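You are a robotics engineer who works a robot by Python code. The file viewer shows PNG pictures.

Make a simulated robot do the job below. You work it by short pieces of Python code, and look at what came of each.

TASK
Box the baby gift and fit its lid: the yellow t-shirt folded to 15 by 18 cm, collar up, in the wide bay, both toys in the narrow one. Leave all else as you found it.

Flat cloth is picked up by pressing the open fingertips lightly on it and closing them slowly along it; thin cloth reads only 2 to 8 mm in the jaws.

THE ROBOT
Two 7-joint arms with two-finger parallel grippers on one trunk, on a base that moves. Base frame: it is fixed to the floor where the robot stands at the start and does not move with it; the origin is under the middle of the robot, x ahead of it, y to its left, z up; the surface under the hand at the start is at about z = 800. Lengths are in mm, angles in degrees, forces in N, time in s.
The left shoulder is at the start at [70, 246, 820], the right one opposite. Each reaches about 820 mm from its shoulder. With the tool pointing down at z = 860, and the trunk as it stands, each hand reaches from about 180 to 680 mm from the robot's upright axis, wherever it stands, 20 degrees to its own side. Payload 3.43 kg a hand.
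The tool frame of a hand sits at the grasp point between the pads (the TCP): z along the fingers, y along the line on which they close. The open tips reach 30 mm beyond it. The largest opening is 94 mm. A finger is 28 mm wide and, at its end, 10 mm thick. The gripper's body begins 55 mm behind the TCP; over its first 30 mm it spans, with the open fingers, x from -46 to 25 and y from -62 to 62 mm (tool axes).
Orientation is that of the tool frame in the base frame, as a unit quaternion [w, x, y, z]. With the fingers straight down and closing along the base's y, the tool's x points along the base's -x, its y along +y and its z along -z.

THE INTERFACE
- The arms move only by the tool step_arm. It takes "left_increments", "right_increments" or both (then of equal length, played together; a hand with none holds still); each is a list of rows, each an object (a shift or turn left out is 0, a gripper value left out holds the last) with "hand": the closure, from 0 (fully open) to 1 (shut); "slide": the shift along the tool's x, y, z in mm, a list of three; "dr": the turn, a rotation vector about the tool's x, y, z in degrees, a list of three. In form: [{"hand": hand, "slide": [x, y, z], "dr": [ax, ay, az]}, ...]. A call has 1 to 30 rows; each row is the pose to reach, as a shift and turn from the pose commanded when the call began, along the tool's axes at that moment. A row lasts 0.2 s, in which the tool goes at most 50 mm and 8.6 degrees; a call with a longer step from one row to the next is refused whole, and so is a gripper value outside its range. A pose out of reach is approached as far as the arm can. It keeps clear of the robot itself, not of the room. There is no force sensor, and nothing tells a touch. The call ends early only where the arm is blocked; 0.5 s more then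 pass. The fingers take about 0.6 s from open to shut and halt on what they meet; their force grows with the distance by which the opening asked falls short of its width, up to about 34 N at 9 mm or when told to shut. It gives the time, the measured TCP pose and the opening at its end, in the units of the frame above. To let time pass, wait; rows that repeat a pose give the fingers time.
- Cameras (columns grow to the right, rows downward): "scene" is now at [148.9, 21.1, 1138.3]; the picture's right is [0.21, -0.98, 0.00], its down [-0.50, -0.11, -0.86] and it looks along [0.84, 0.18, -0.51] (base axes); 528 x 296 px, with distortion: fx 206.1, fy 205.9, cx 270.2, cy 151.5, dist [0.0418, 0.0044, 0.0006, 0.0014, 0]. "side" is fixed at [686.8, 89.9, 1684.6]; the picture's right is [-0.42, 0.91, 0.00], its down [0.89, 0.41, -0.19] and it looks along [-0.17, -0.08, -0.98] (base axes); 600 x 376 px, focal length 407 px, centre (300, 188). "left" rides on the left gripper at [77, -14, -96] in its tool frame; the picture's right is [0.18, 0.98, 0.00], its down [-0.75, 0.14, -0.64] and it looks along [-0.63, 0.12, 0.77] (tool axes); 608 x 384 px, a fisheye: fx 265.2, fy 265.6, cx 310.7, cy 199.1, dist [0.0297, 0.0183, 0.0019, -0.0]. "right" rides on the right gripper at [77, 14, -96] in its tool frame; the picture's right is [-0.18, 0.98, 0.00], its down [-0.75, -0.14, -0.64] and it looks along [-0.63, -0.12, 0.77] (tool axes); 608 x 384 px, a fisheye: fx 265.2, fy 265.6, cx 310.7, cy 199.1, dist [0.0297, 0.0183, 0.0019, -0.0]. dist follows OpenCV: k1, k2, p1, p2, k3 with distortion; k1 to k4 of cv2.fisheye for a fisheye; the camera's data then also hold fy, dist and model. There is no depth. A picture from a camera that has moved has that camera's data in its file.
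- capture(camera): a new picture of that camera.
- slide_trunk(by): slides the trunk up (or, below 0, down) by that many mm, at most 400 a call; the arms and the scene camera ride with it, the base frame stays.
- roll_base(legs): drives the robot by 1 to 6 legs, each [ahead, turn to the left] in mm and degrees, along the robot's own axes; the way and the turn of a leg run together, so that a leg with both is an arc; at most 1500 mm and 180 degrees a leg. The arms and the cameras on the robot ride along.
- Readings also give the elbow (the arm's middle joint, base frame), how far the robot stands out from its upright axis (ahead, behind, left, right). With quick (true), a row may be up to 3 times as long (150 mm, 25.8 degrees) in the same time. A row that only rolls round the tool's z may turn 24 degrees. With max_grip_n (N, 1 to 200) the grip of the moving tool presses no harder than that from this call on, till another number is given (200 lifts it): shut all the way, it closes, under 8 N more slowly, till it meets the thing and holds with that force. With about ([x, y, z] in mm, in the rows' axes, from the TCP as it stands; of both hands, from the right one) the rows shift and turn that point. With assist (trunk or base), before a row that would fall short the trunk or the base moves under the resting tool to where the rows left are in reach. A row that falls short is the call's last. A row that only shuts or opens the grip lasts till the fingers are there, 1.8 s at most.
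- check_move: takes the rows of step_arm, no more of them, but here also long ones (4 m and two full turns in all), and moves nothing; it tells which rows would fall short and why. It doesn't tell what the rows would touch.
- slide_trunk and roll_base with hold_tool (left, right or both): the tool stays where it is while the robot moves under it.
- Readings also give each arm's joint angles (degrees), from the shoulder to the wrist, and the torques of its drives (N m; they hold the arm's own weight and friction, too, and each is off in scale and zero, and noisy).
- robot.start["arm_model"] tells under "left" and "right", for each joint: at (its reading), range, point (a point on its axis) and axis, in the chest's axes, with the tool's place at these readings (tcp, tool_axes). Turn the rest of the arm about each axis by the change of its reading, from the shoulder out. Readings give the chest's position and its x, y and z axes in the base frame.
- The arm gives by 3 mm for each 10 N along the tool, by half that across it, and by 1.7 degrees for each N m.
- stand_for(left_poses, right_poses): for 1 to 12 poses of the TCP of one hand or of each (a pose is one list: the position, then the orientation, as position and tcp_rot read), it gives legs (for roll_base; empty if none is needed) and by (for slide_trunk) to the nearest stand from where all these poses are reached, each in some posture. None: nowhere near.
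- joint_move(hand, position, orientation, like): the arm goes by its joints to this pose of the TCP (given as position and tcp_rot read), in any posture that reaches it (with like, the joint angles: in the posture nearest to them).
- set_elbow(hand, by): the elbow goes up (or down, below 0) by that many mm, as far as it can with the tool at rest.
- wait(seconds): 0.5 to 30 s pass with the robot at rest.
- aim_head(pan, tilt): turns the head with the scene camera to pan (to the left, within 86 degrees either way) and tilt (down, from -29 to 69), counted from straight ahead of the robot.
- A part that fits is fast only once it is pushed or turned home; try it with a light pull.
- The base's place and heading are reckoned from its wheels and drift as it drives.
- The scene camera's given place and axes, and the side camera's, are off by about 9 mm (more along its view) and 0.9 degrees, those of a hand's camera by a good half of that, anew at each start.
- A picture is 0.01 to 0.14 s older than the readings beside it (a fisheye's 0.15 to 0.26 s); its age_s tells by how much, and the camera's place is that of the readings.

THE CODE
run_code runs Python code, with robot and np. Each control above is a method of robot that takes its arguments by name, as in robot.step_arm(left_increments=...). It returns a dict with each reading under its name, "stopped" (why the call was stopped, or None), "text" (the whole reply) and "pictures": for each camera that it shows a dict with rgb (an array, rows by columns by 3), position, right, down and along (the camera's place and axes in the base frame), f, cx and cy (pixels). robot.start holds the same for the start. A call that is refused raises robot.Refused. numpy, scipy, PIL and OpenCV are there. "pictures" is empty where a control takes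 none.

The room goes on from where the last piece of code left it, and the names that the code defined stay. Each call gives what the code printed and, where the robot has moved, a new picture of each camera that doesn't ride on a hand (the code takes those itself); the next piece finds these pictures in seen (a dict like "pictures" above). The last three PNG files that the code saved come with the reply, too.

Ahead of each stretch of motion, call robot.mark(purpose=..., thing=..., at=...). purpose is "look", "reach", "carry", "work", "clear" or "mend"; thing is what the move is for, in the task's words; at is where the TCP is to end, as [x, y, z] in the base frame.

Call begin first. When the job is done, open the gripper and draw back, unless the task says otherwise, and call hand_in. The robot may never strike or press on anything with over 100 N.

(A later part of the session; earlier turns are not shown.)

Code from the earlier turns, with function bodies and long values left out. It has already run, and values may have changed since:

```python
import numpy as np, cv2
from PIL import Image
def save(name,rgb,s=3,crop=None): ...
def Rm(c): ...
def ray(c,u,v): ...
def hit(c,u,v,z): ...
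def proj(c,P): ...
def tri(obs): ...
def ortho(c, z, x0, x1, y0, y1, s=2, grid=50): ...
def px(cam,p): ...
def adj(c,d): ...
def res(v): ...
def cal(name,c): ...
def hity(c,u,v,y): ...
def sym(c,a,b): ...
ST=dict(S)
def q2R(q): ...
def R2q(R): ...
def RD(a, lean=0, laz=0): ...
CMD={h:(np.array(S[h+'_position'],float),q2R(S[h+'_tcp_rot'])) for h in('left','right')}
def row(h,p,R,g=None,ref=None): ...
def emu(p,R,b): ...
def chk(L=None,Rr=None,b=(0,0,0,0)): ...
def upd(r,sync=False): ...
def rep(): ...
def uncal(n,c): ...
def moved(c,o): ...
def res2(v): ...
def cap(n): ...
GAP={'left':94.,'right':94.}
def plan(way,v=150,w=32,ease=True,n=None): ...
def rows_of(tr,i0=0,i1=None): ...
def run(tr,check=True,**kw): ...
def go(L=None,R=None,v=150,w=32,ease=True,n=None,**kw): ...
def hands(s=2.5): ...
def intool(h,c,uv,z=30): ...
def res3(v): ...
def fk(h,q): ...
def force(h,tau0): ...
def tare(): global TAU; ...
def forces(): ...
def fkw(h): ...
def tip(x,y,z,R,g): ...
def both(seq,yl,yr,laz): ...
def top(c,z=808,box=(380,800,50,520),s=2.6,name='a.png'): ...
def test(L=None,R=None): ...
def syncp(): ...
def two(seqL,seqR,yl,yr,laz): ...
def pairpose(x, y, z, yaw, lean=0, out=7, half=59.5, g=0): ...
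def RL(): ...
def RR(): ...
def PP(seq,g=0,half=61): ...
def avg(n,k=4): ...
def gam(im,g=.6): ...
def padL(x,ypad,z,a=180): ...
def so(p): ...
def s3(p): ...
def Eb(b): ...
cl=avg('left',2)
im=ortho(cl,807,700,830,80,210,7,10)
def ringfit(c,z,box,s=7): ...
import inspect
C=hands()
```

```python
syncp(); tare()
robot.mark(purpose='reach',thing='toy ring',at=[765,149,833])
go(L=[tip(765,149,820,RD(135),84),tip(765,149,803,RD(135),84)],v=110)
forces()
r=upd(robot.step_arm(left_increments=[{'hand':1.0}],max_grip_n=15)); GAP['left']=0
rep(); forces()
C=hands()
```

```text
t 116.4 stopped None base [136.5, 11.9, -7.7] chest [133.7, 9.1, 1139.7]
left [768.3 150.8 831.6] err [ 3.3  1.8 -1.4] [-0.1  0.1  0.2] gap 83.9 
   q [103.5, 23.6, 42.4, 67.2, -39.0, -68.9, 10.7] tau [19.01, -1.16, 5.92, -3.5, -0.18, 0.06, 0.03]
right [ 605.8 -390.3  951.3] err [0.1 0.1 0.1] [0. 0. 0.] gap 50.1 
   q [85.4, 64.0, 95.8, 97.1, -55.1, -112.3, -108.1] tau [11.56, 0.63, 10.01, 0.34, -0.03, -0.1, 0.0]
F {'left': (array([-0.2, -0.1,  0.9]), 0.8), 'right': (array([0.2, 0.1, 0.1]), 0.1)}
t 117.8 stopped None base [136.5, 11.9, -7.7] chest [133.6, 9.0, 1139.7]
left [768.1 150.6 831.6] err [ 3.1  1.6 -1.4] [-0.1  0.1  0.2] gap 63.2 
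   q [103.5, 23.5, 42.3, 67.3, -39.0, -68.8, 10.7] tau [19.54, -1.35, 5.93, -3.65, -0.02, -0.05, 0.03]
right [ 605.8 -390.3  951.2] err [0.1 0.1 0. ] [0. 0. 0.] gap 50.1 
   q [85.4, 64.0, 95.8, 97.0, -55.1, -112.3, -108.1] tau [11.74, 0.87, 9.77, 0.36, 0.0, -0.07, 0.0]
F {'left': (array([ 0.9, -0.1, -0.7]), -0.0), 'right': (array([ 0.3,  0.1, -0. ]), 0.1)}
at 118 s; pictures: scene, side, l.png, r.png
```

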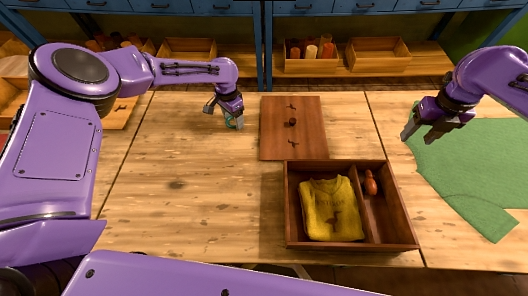

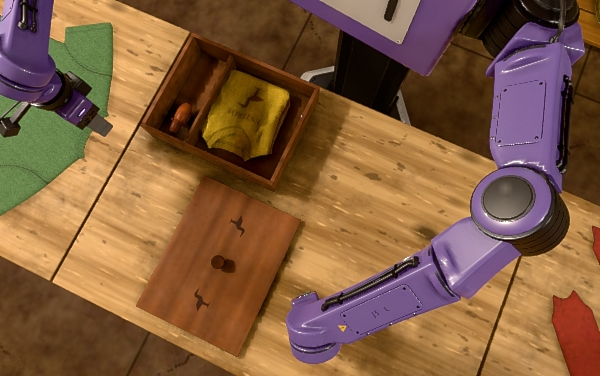

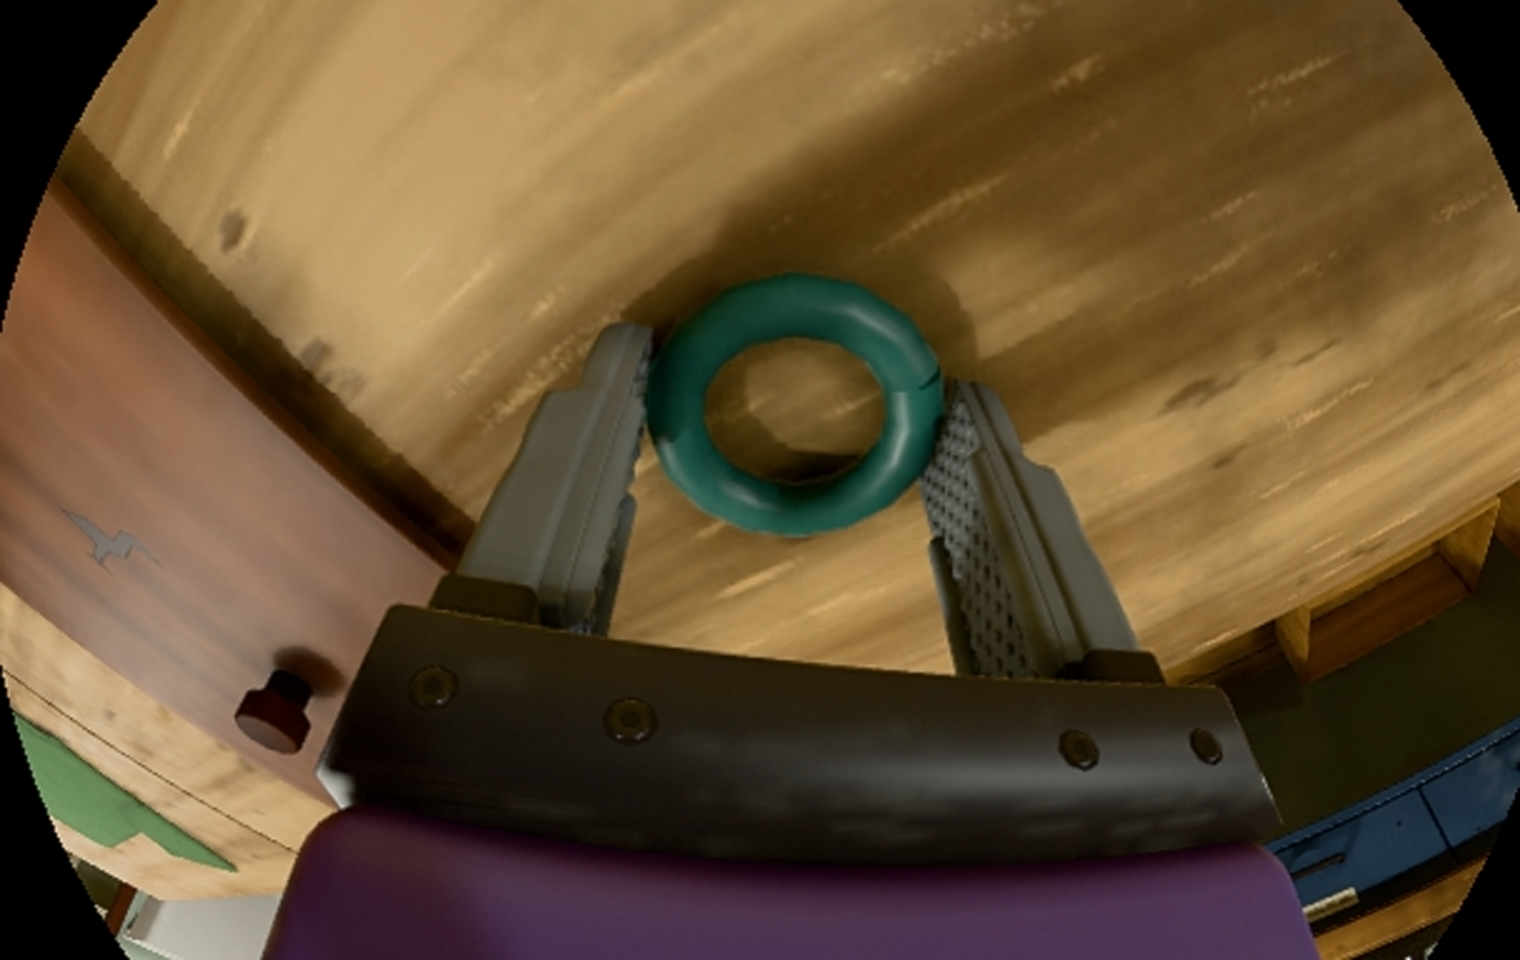

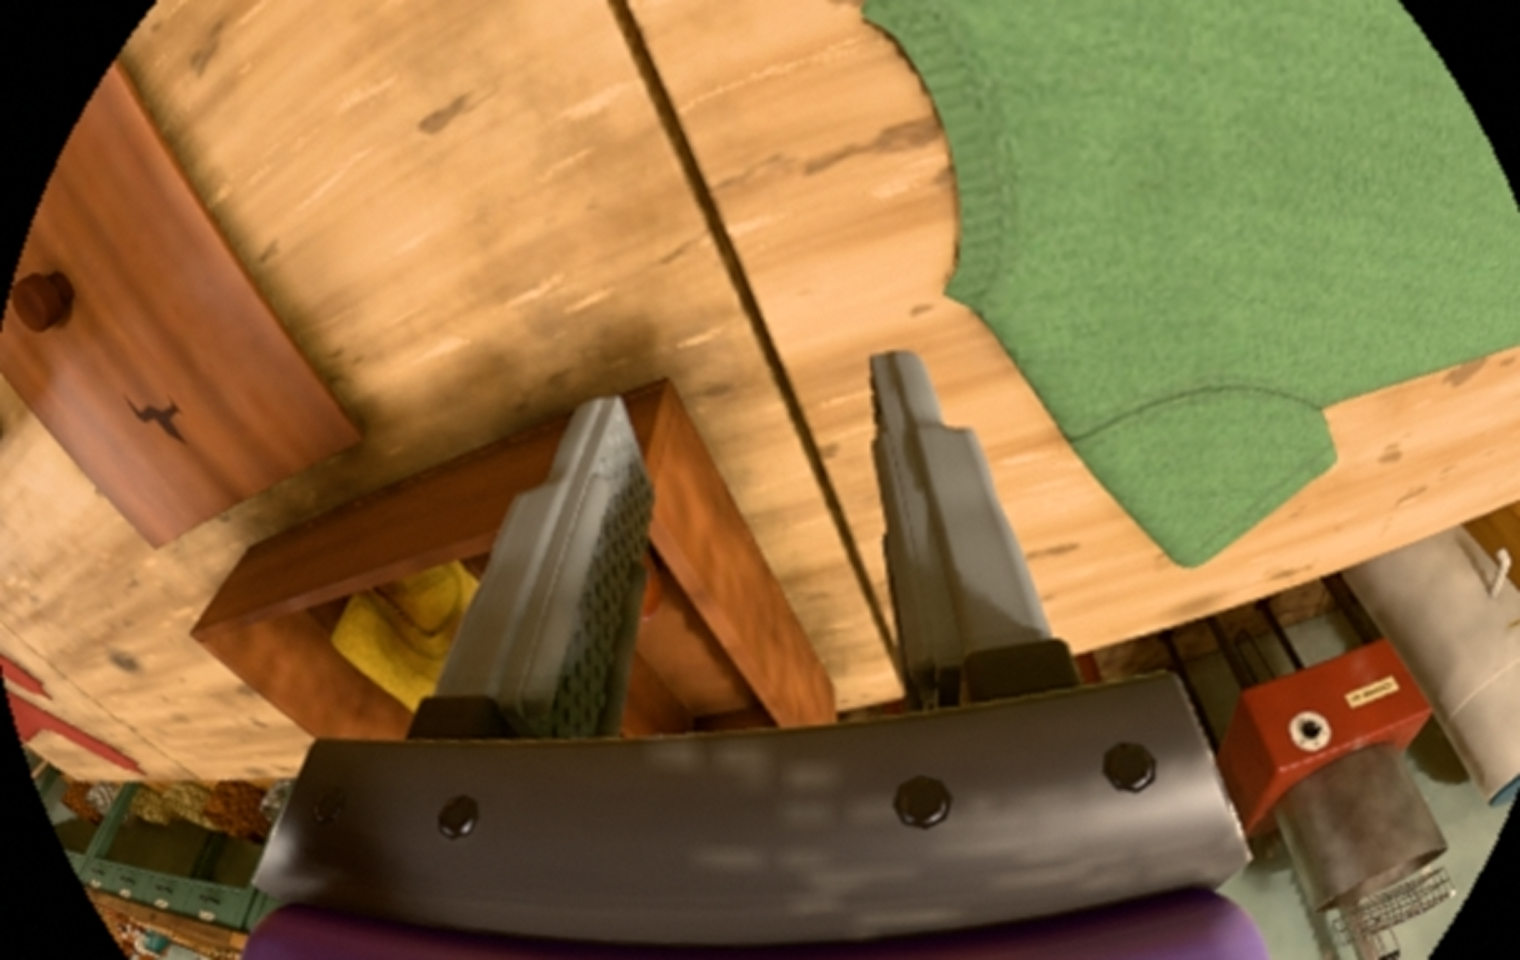

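```python
CK1=dict(C)
test(L=[tip(760,146,850,RD(135),0),tip(700,80,905,RD(132),0),tip(560,-100,920,RD(120,5,90),0),tip(405,-286,905,RD(90,10,90),0),tip(405,-286,813,RD(90,10,90),0)])
print({k:v for k,v in ST.items() if 'elbow' in k})
```

```text
every row is in reach
{'left_elbow': [518.3, 302.7, 1185.2], 'right_elbow': [290.1, -509.5, 1132.5]}
at 118 s; pictures: scene, side
```

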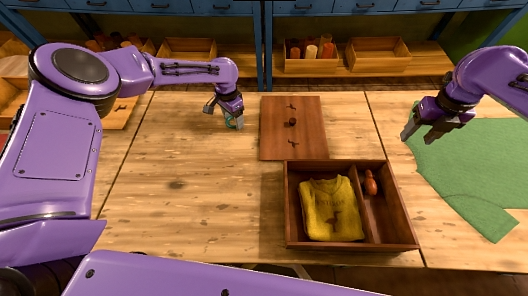

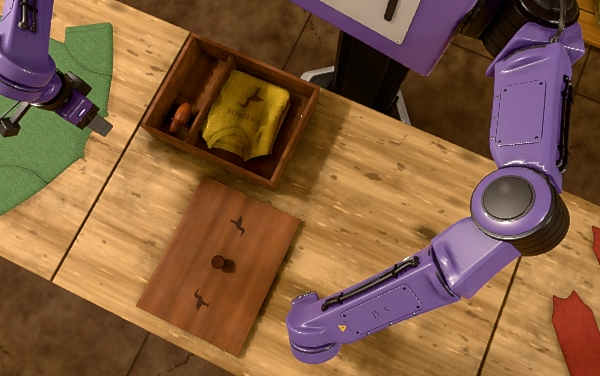

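```python
robot.mark(purpose='carry',thing='toy ring',at=[405,-281,842])
go(L=[tip(758,144,845,RD(135),0),tip(700,75,905,RD(130),0),tip(560,-100,920,RD(113,5,90),0),tip(425,-262,912,RD(93,9,90),0),tip(405,-286,888,RD(90,10,90),0)],v=190)
C=hands()
```

```text
t 122.7 stopped None base [136.5, 11.9, -7.7] chest [133.6, 8.9, 1139.6]
left [ 407.7 -279.7  918.1] err [2.7 1.1 0.6] [-0.1  0.2  0.2] gap 63.2 
   q [99.9, -22.4, 77.6, 78.6, -58.1, -78.6, 39.4] tau [11.71, 2.25, 8.04, -2.1, -0.21, 0.18, 0.02]
right [ 605.7 -390.4  951.2] err [0. 0. 0.] [0. 0. 0.] gap 50.1 
   q [85.4, 64.0, 95.8, 97.0, -55.1, -112.3, -108.1] tau [11.82, 1.11, 9.48, 0.26, -0.01, -0.11, 0.01]
at 123 s; pictures: scene, side, l.png, r.png
```

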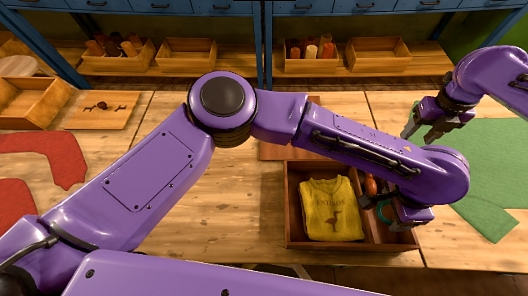

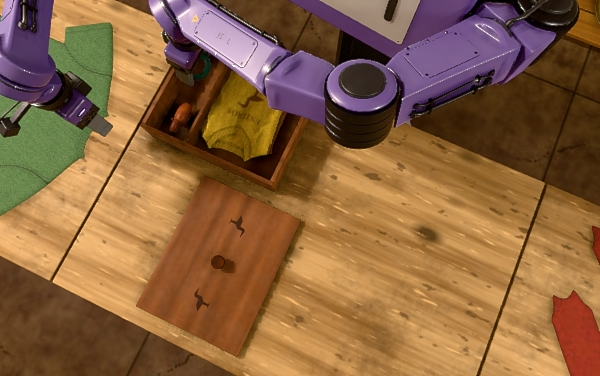

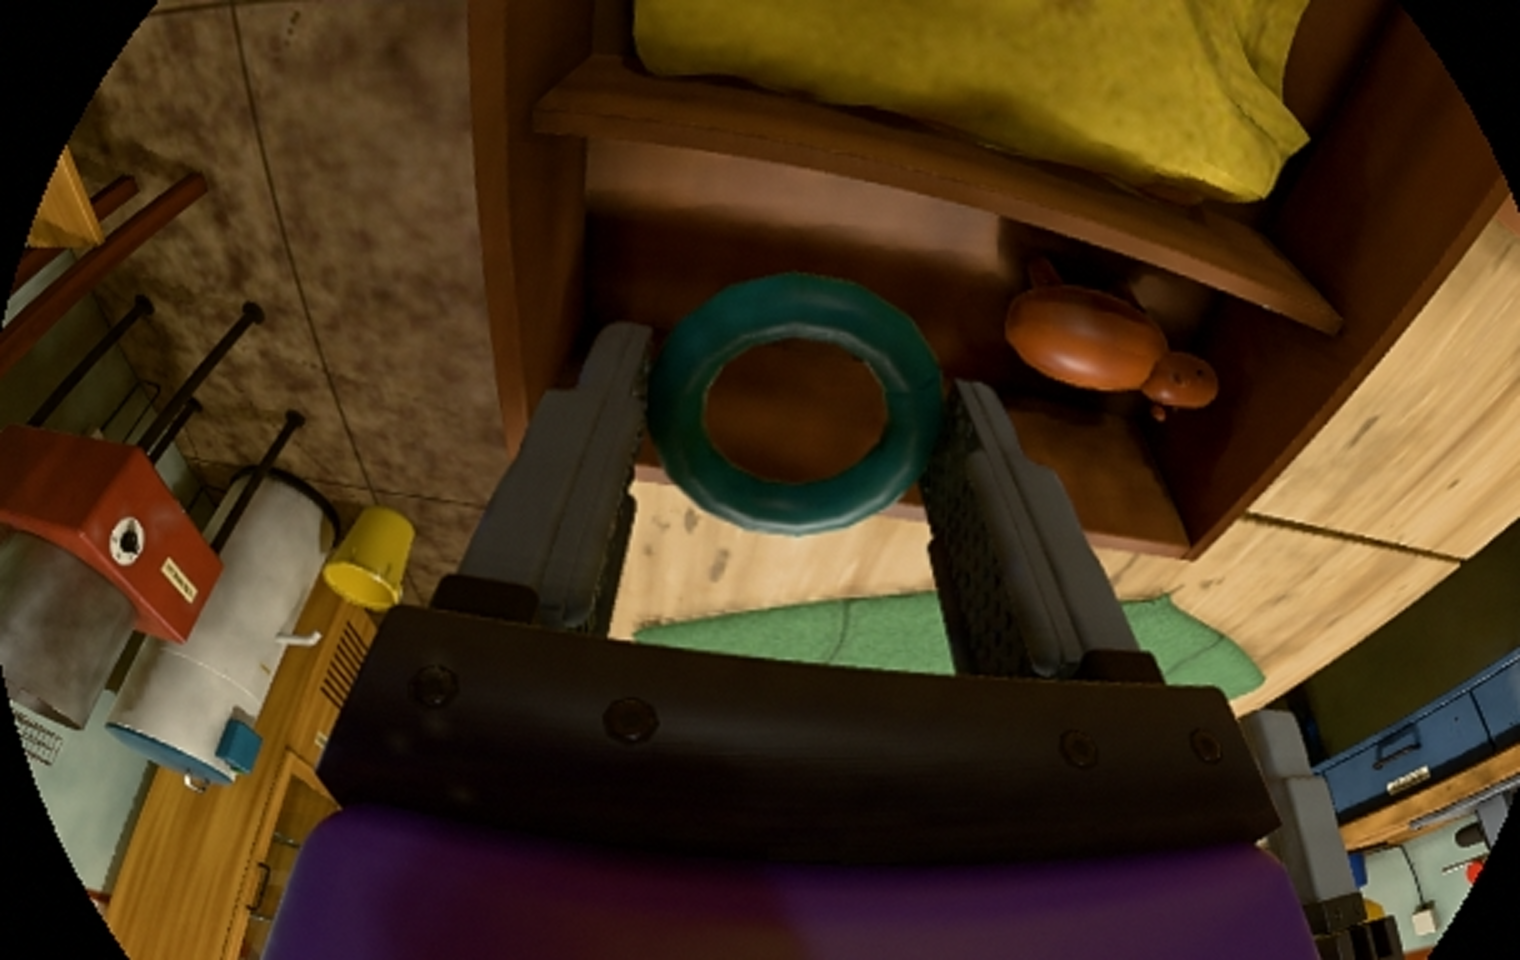

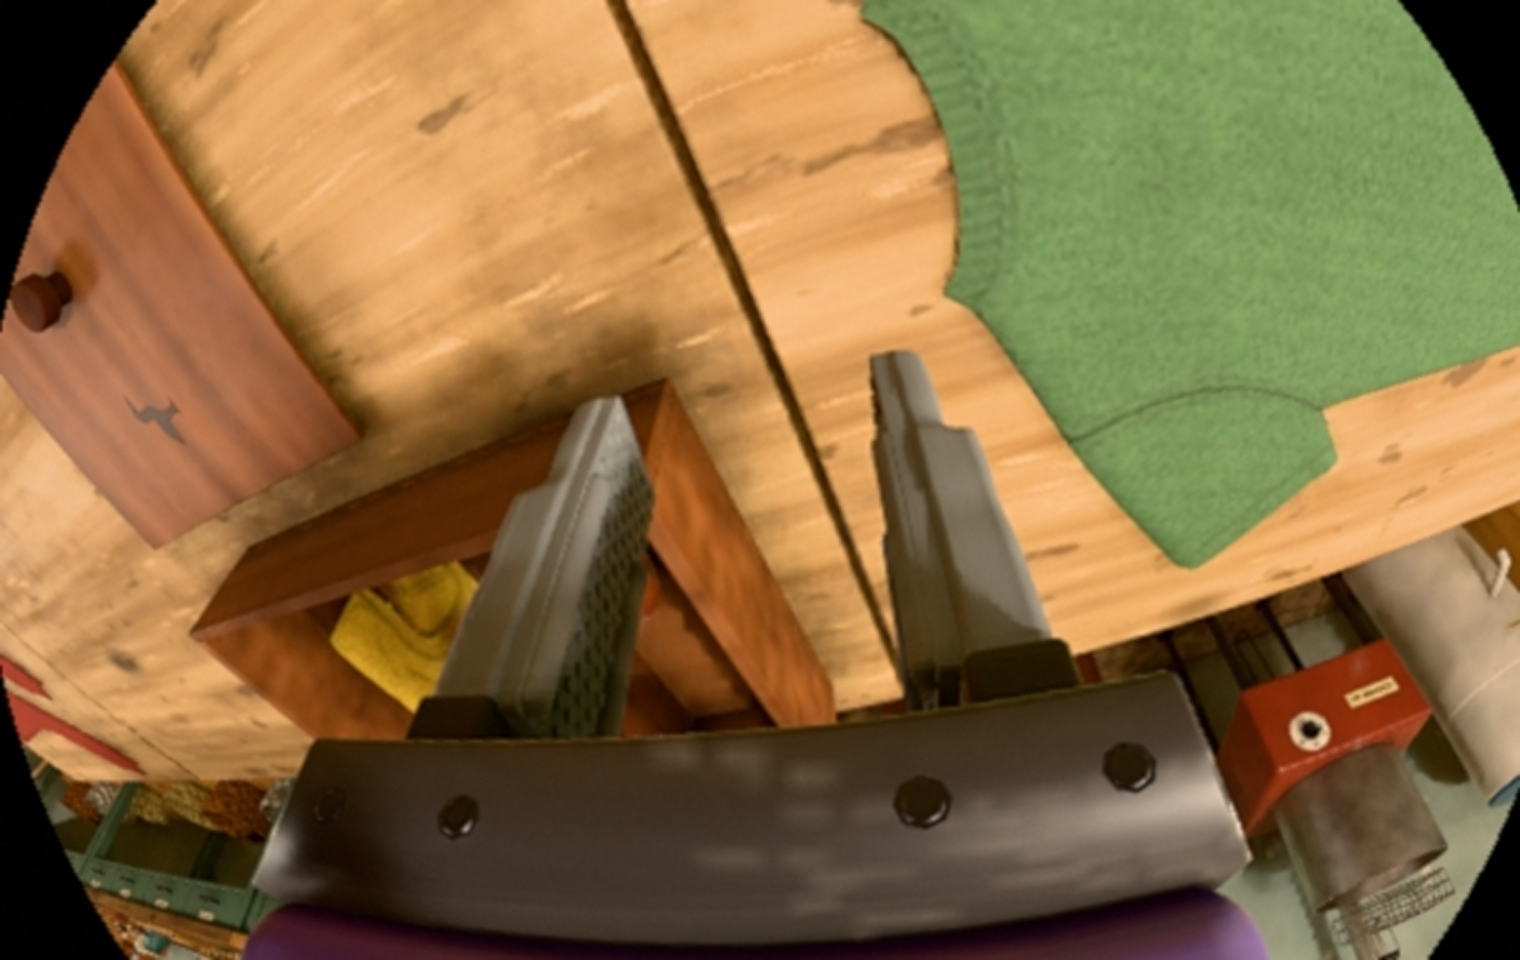

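```python
CK2=dict(C)
c=C['left']
for n,p,z in [('div near',(535,132),862),('div far',(1336,334),862),('div mid',(900,195),862),('rim corner far',(1190,559),872),('rim out near',(505,450),872),('rim out near2',(470,50),872),('rim right out',(900,517),872),('tail',(1007,325),835)]:
    print(n,hit(c,*px('left',p),z).round(1))
p,Rr=np.array(ST['left_position']),q2R(ST['left_tcp_rot'])
zr=807-831.6
# ring centre in tool frame from the picture at the grasp
c0=CK1['left']; pts=[hit(c0,*px('left',q),807) for q in [(797,272),(797,536),(647,395),(943,410)]]
print(np.round(pts,1))
top(c,872,(300,600,-380,-200),4,'a.png')
```

```text
div near [ 343.9 -241.7  862. ]
div far [ 557.6 -240.6  862. ]
div mid [ 422.7 -243.   862. ]
rim corner far [ 566.1 -335.8  872. ]
rim out near [ 332.8 -332.2  872. ]
rim out near2 [ 334.3 -221.8  872. ]
rim right out [ 451.5 -336.1  872. ]
tail [ 472.6 -285.1  835. ]
[[739.8 169.5 807. ]
 [795.3 133.2 807. ]
 [744.4 129.2 807. ]
 [782.4 178.8 807. ]]
at 123 s; pictures: a.png
```

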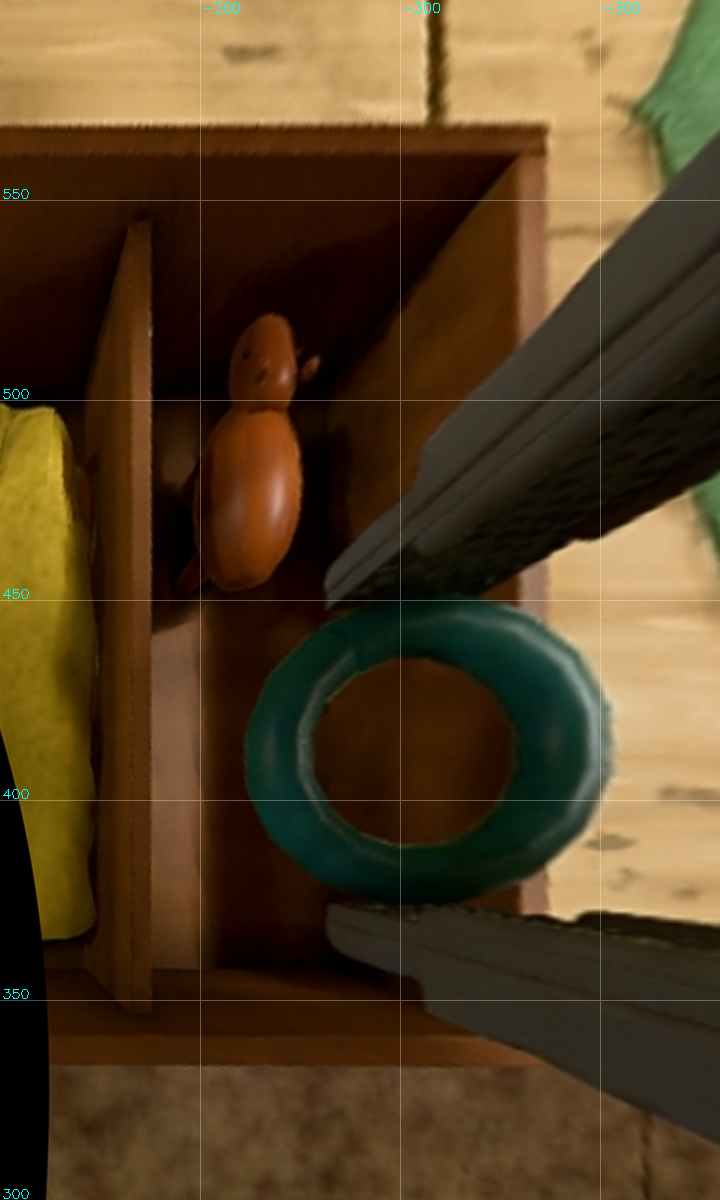

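```python
tare()
Rr=RD(90,10,90)
go(L=[tip(405,-287,830,Rr,0),tip(405,-287,812.5,Rr,0)],v=90)
forces()
C=hands()
```

```text
t 124.3 stopped None base [136.5, 11.9, -7.7] chest [133.7, 8.9, 1139.4]
left [ 408.4 -281.5  842.9] err [3.4 0.3 0.9] [-0.1  0.2  0.2] gap 63.2 
   q [86.3, -23.6, 74.1, 74.3, -70.4, -77.4, 38.8] tau [11.8, -1.7, 7.85, -0.52, -0.02, 0.05, 0.14]
right [ 605.8 -390.5  950.9] err [ 0.1 -0.1 -0.3] [0. 0. 0.] gap 50.1 
   q [85.4, 64.0, 95.8, 97.1, -55.1, -112.3, -108.1] tau [12.03, 0.68, 9.83, 0.34, 0.06, -0.17, 0.03]
F {'left': (array([ 2.7, -1. , -0.7]), 0.1), 'right': (array([ 0.4, -0.2, -0.8]), -0.7)}
at 124 s; pictures: scene, side, l.png, r.png
```

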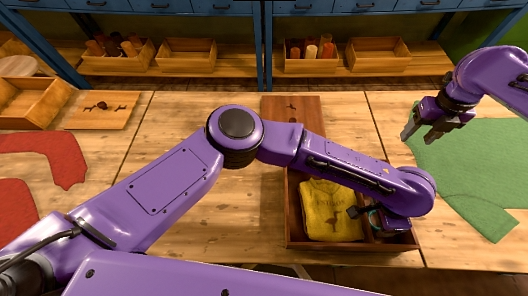

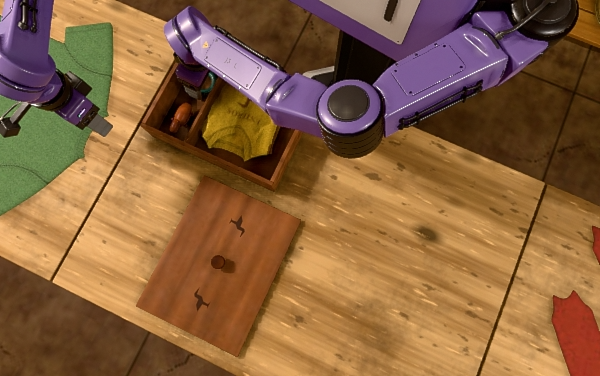

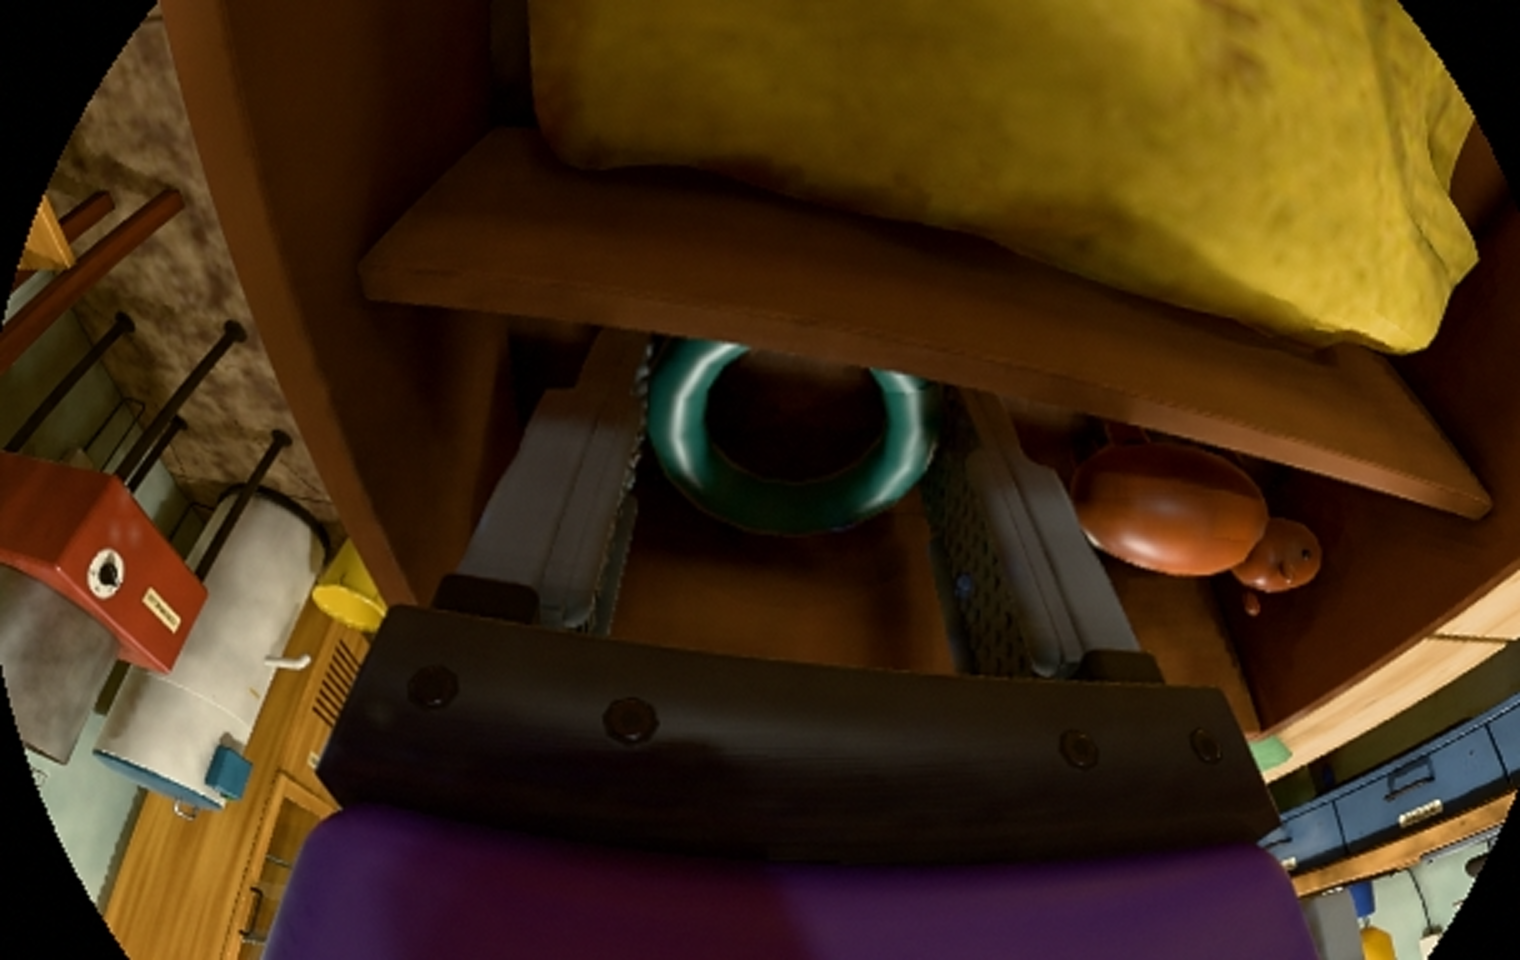

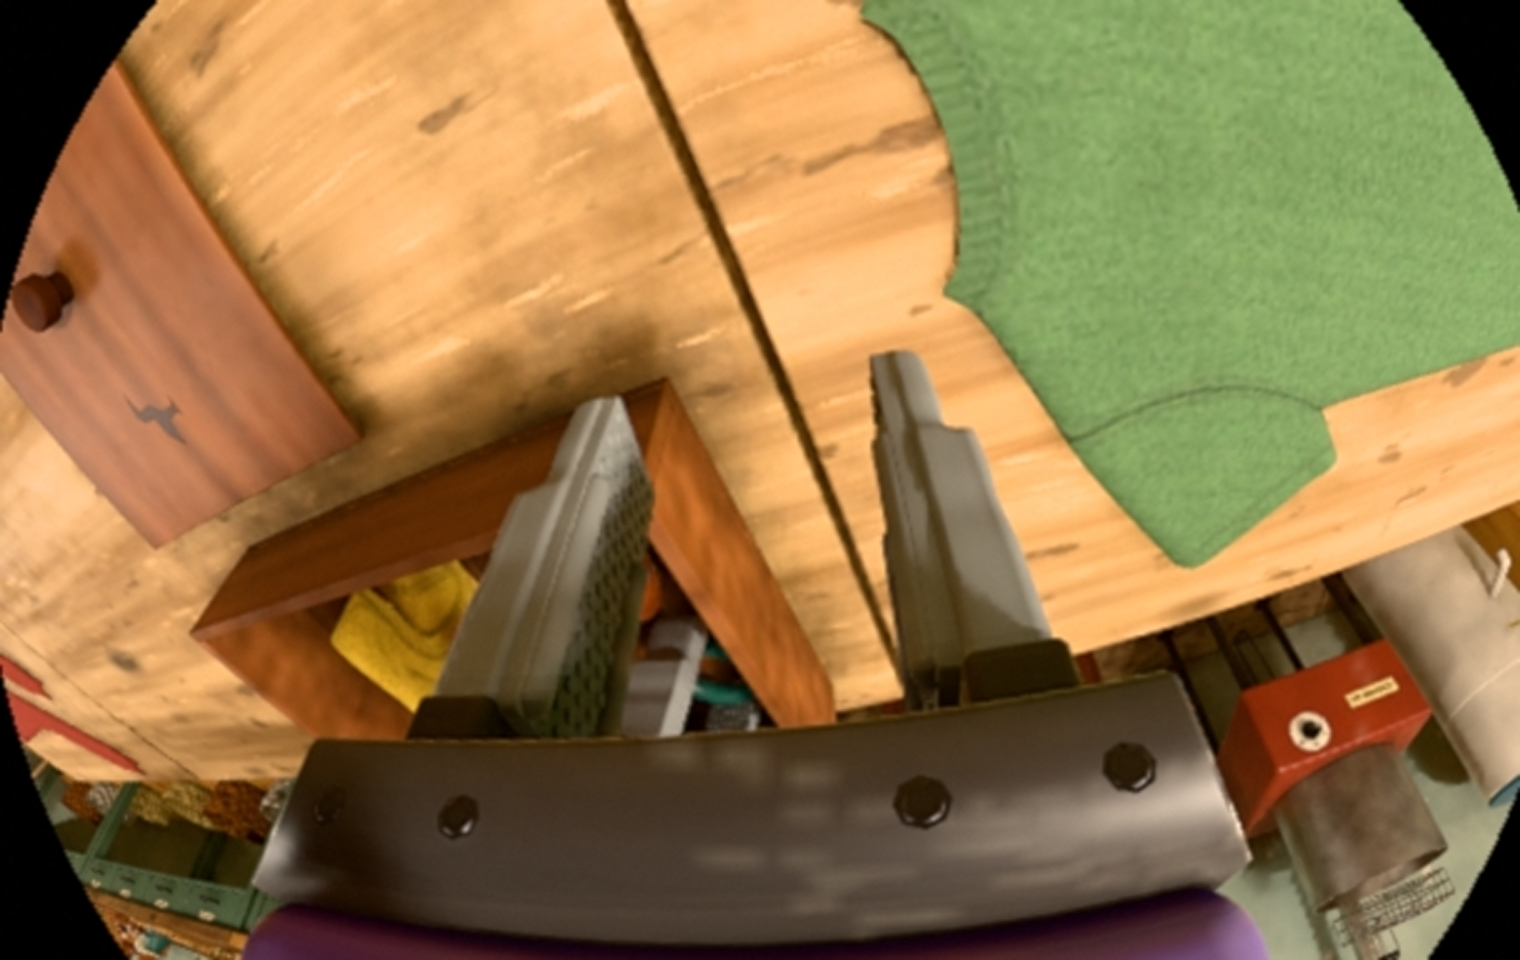

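```python
robot.mark(purpose='clear',thing='toy ring',at=[445,-110,965])
Rr=RD(90,10,90)
GAP['left']=63
go(L=[tip(405,-287,812.5,Rr,72)],n=1,ease=False)
go(L=[tip(405,-286,830,Rr,72),tip(407,-280,890,Rr,72),tip(425,-220,925,Rr,80),tip(445,-115,935,Rr,90)],v=170)
C=hands()
```

```text
t 125.0 stopped None base [136.5, 11.9, -7.7] chest [133.6, 8.9, 1139.2]
left [ 407.9 -281.3  841.9] err [ 2.9  0.5 -0.1] [-0.1  0.2  0.2] gap 72.4 
   q [86.3, -23.5, 73.9, 74.4, -70.5, -77.2, 38.9] tau [12.09, -1.61, 8.37, -0.59, -0.04, 0.07, -0.01]
right [ 605.8 -390.4  951.2] err [0.1 0.  0. ] [0. 0. 0.] gap 50.1 
   q [85.5, 64.0, 95.8, 97.0, -55.1, -112.3, -108.1] tau [11.99, 0.54, 9.68, 0.24, -0.02, -0.08, 0.0]
t 127.6 stopped None base [136.5, 11.9, -7.7] chest [135.1, 10.8, 1139.2]
left [ 448.7 -108.6  967.3] err [3.7 1.2 2.8] [-0.2  0.   0.2] gap 89.6 
   q [101.3, 14.4, 84.1, 115.7, -59.5, -86.6, 44.0] tau [12.82, 1.29, 8.87, -1.03, -0.17, 0.25, 0.02]
right [ 605.7 -390.4  951.2] err [0. 0. 0.] [0. 0. 0.] gap 50.1 
   q [85.5, 64.0, 95.8, 97.0, -55.0, -112.4, -108.0] tau [11.89, 0.67, 9.81, 0.63, -0.01, -0.09, 0.02]
at 128 s; pictures: scene, side, l.png, r.png
```

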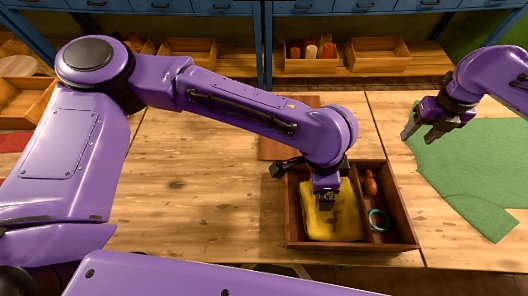

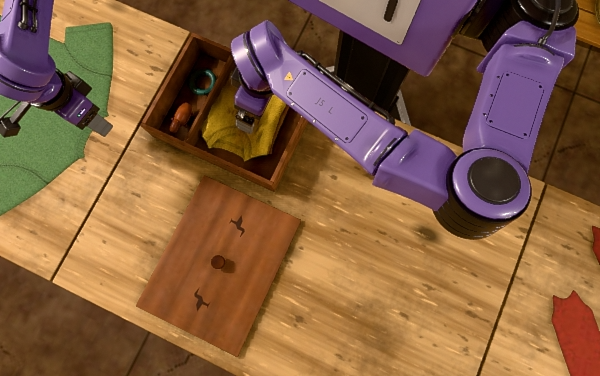

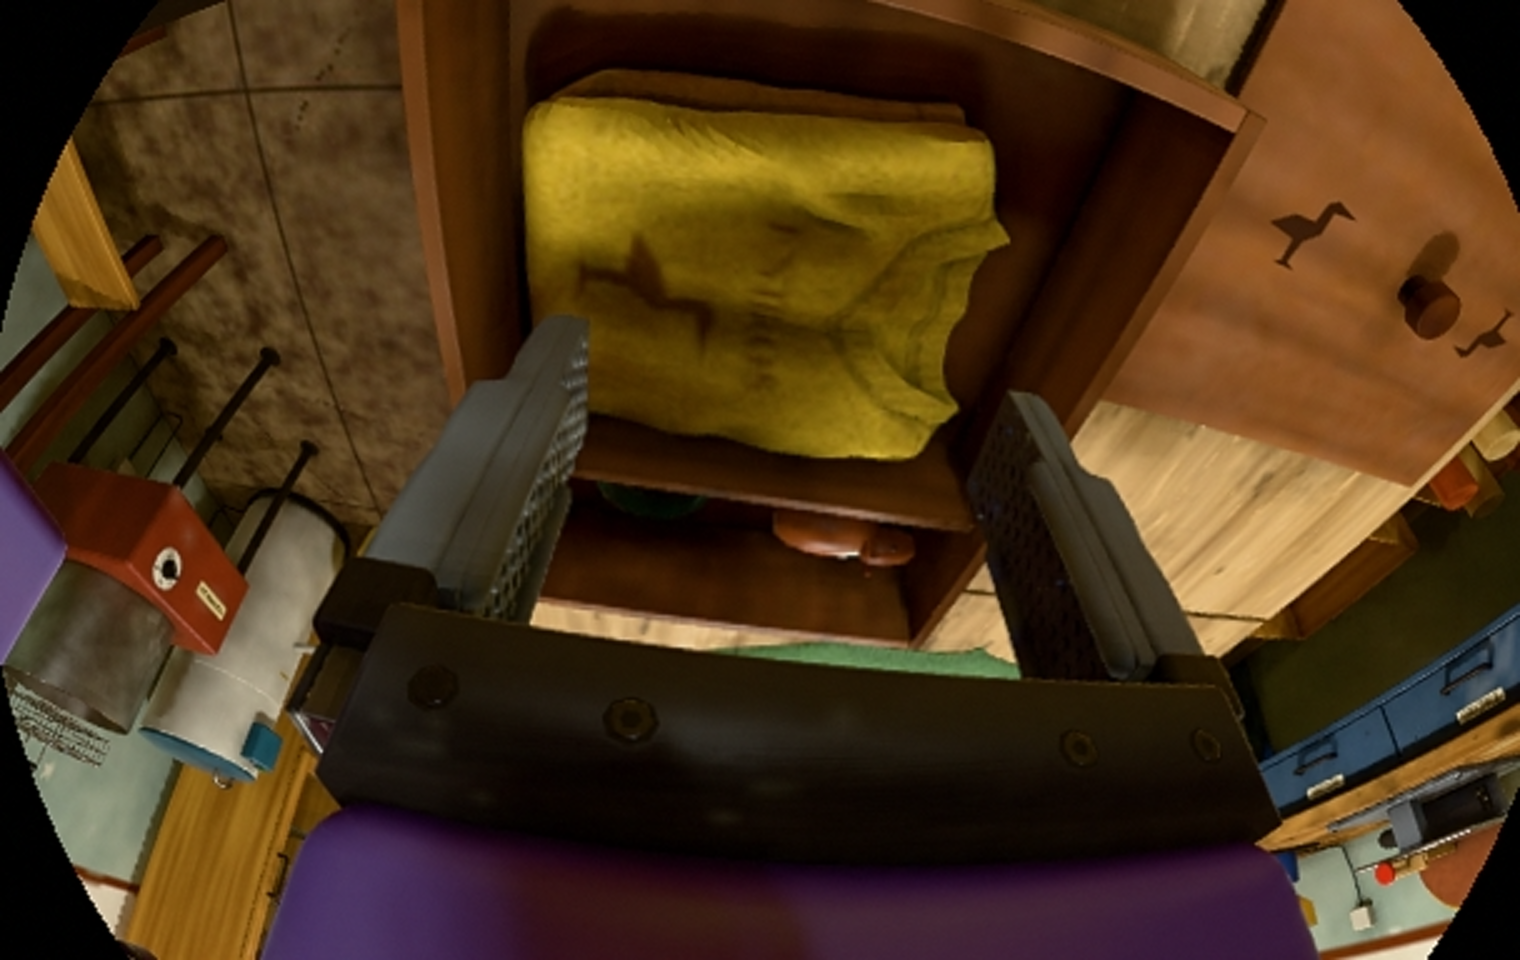

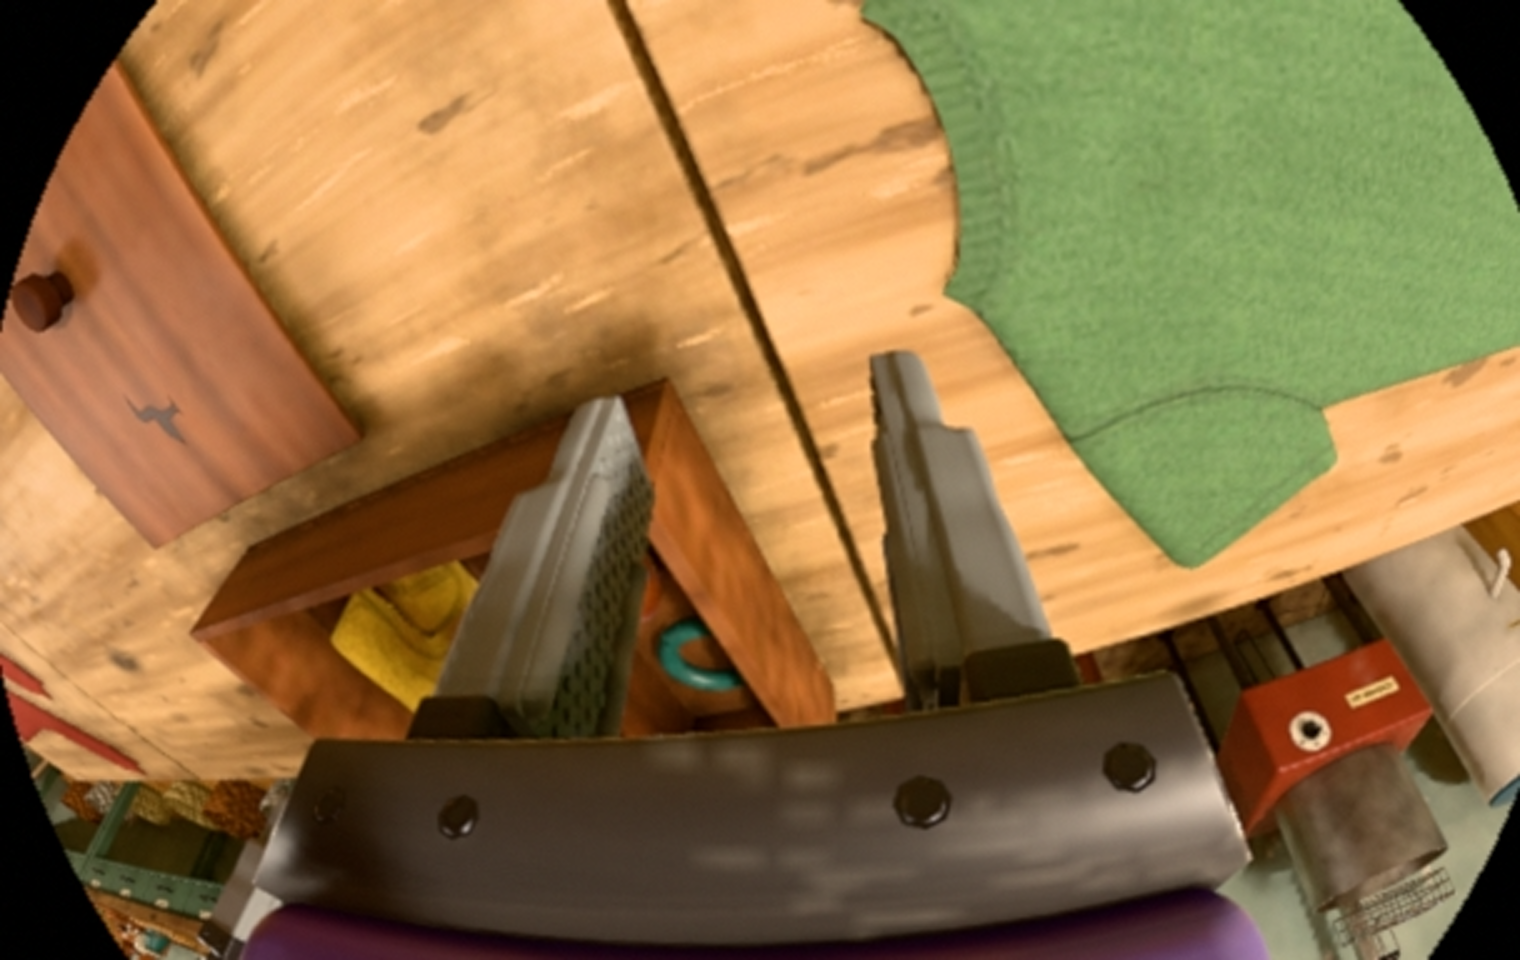

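```python
CK3={n:avg(n,4) for n in ('left','right','scene','side')}
c=CK3['left']
top(c,825,(310,590,-260,-10),4,'a.png')
top(c,872,(310,590,-350,-10),3.5,'b.png')
top(c,809,(580,920,-210,70),3.5,'d.png')
```

```text
at 128 s; pictures: a.png, b.png, d.png
```

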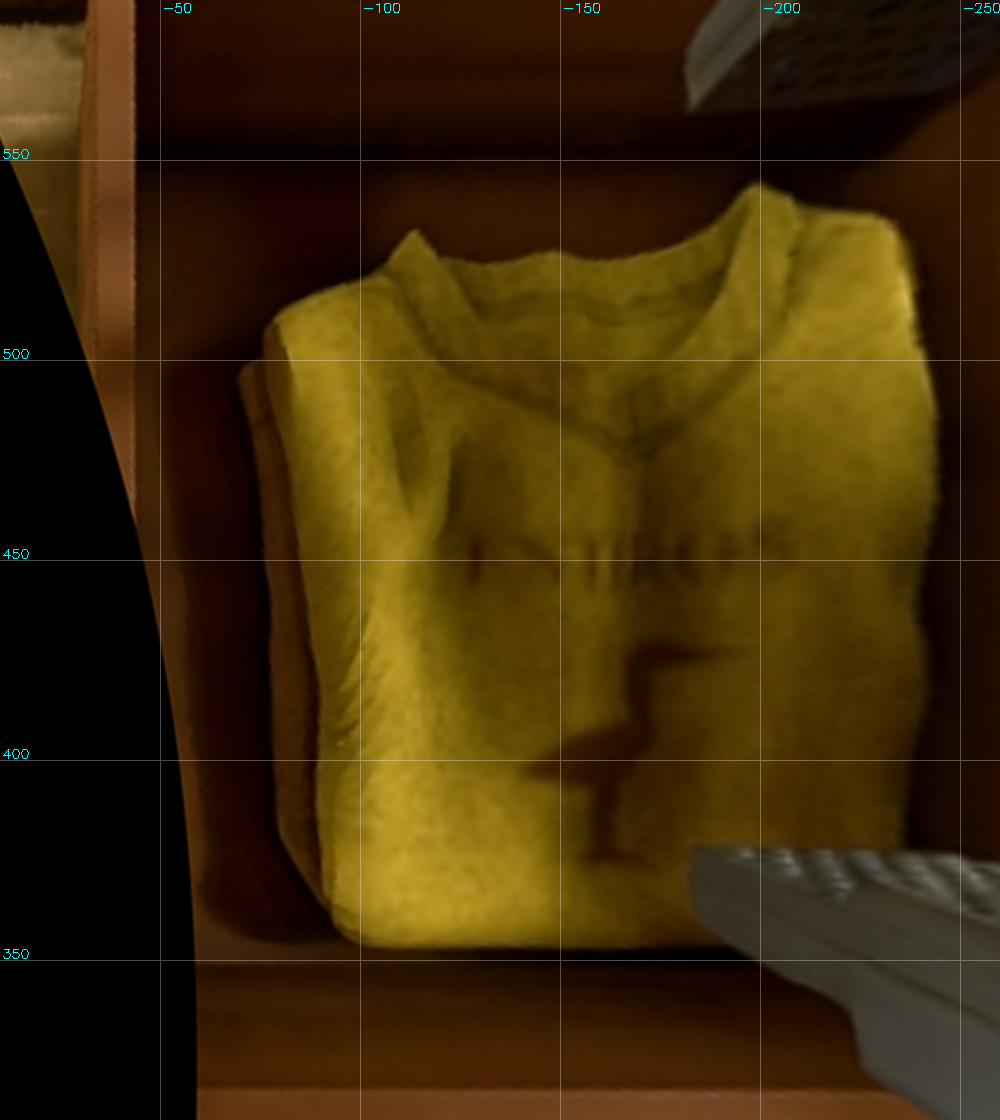

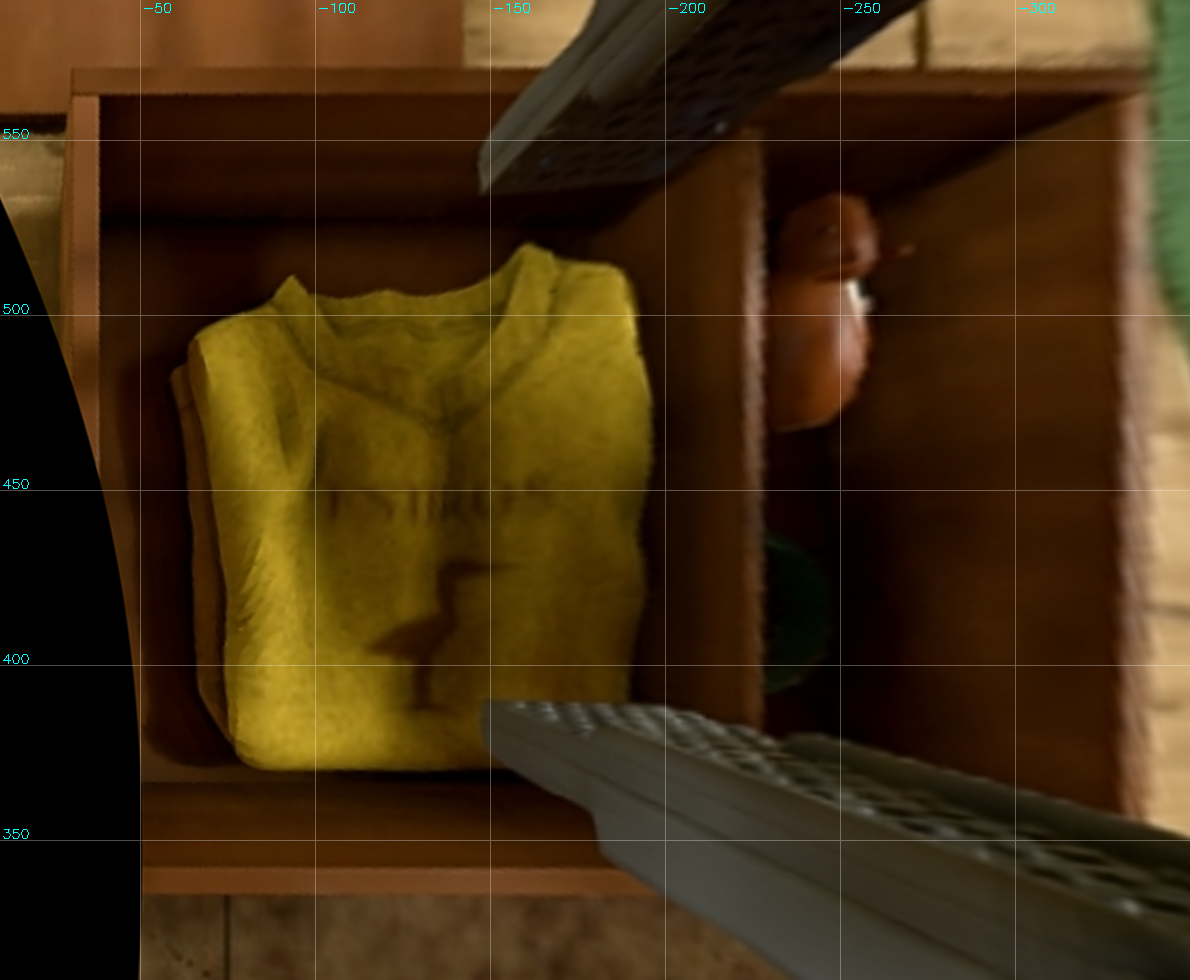

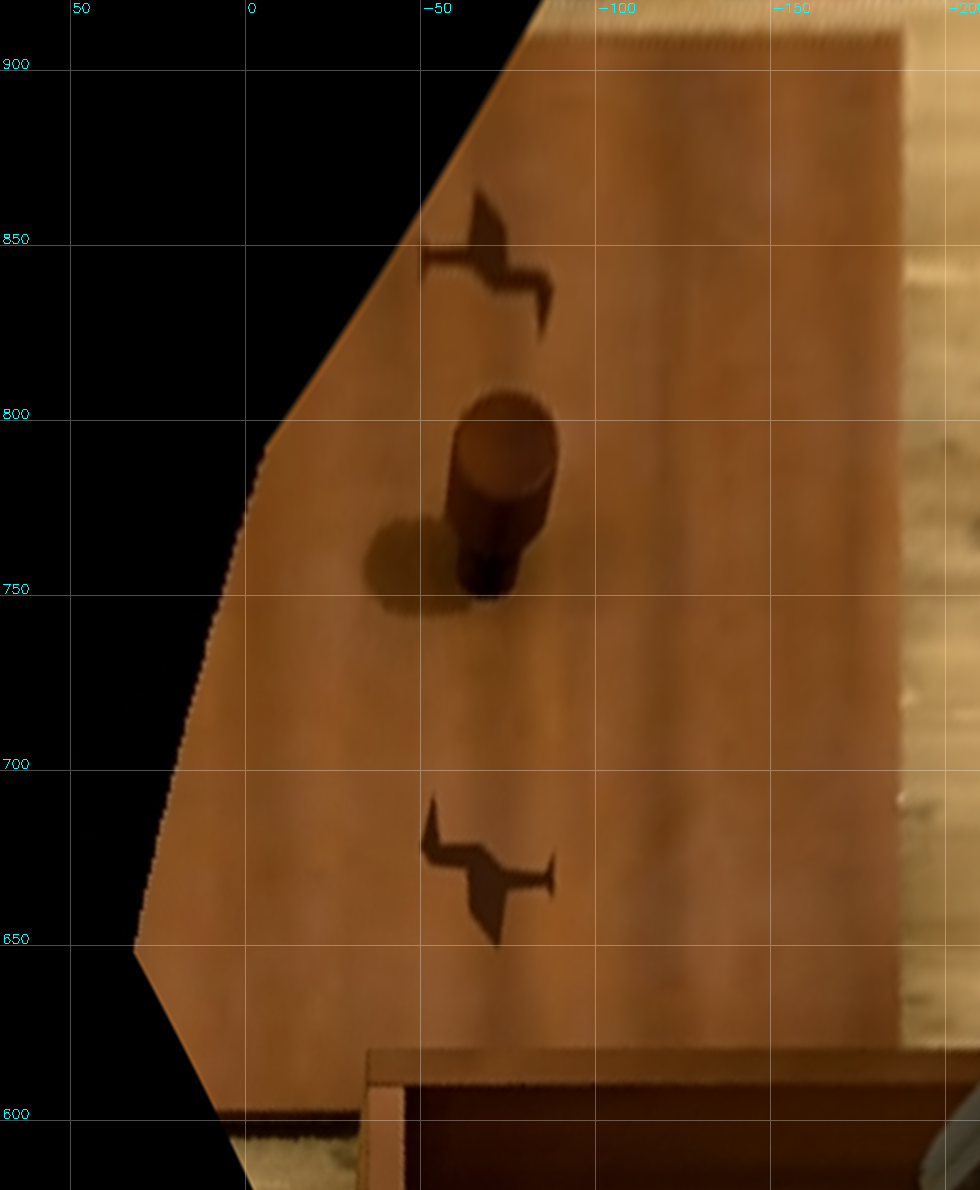

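```python
obs=[(CK1['left'],*px('left',(270,729))),(CK3['left'],*px('left',(1438,316))),(CK3['right'],*px('right',(33,304))),(CK3['side'],*px('side',(653,786)))]
print(tri(obs)); print(tri(obs[:3]))
Lw=[tip(443,-40,945,RD(90,24,90),90),tip(440,45,950,RD(90,40,90),90)]
Rw=[tip(690,-220,905,RD(356),50),tip(751,-70,862,RD(360),50)]
test(L=Lw,R=Rw)
test(R=[tip(751,-70,862,RD(360),50),tip(751,-70,812,RD(360),50),tip(740,-72,900,RD(360),50),tip(600,-130,905,RD(310),50),tip(449,-184,900,RD(270),50),tip(449,-184,872,RD(270),50)])
```

```text
(array([752. , -69.4, 832.3]), [1.1, 2.8, 1.6, 3.1])
(array([753.3, -68.9, 832. ]), [1.1, 2.1, 1.2])
left hand would fall short: row 2 (row 2: joint 4 at its end (1 is at the shoulder); short by 61.0 mm and 11.0 degrees; the last pose is in reach with the trunk moved by -200.0 mm; with assist the robot looks for a place from which the rows are in reach)
every row is in reach
at 128 s; pictures: scene, side
```

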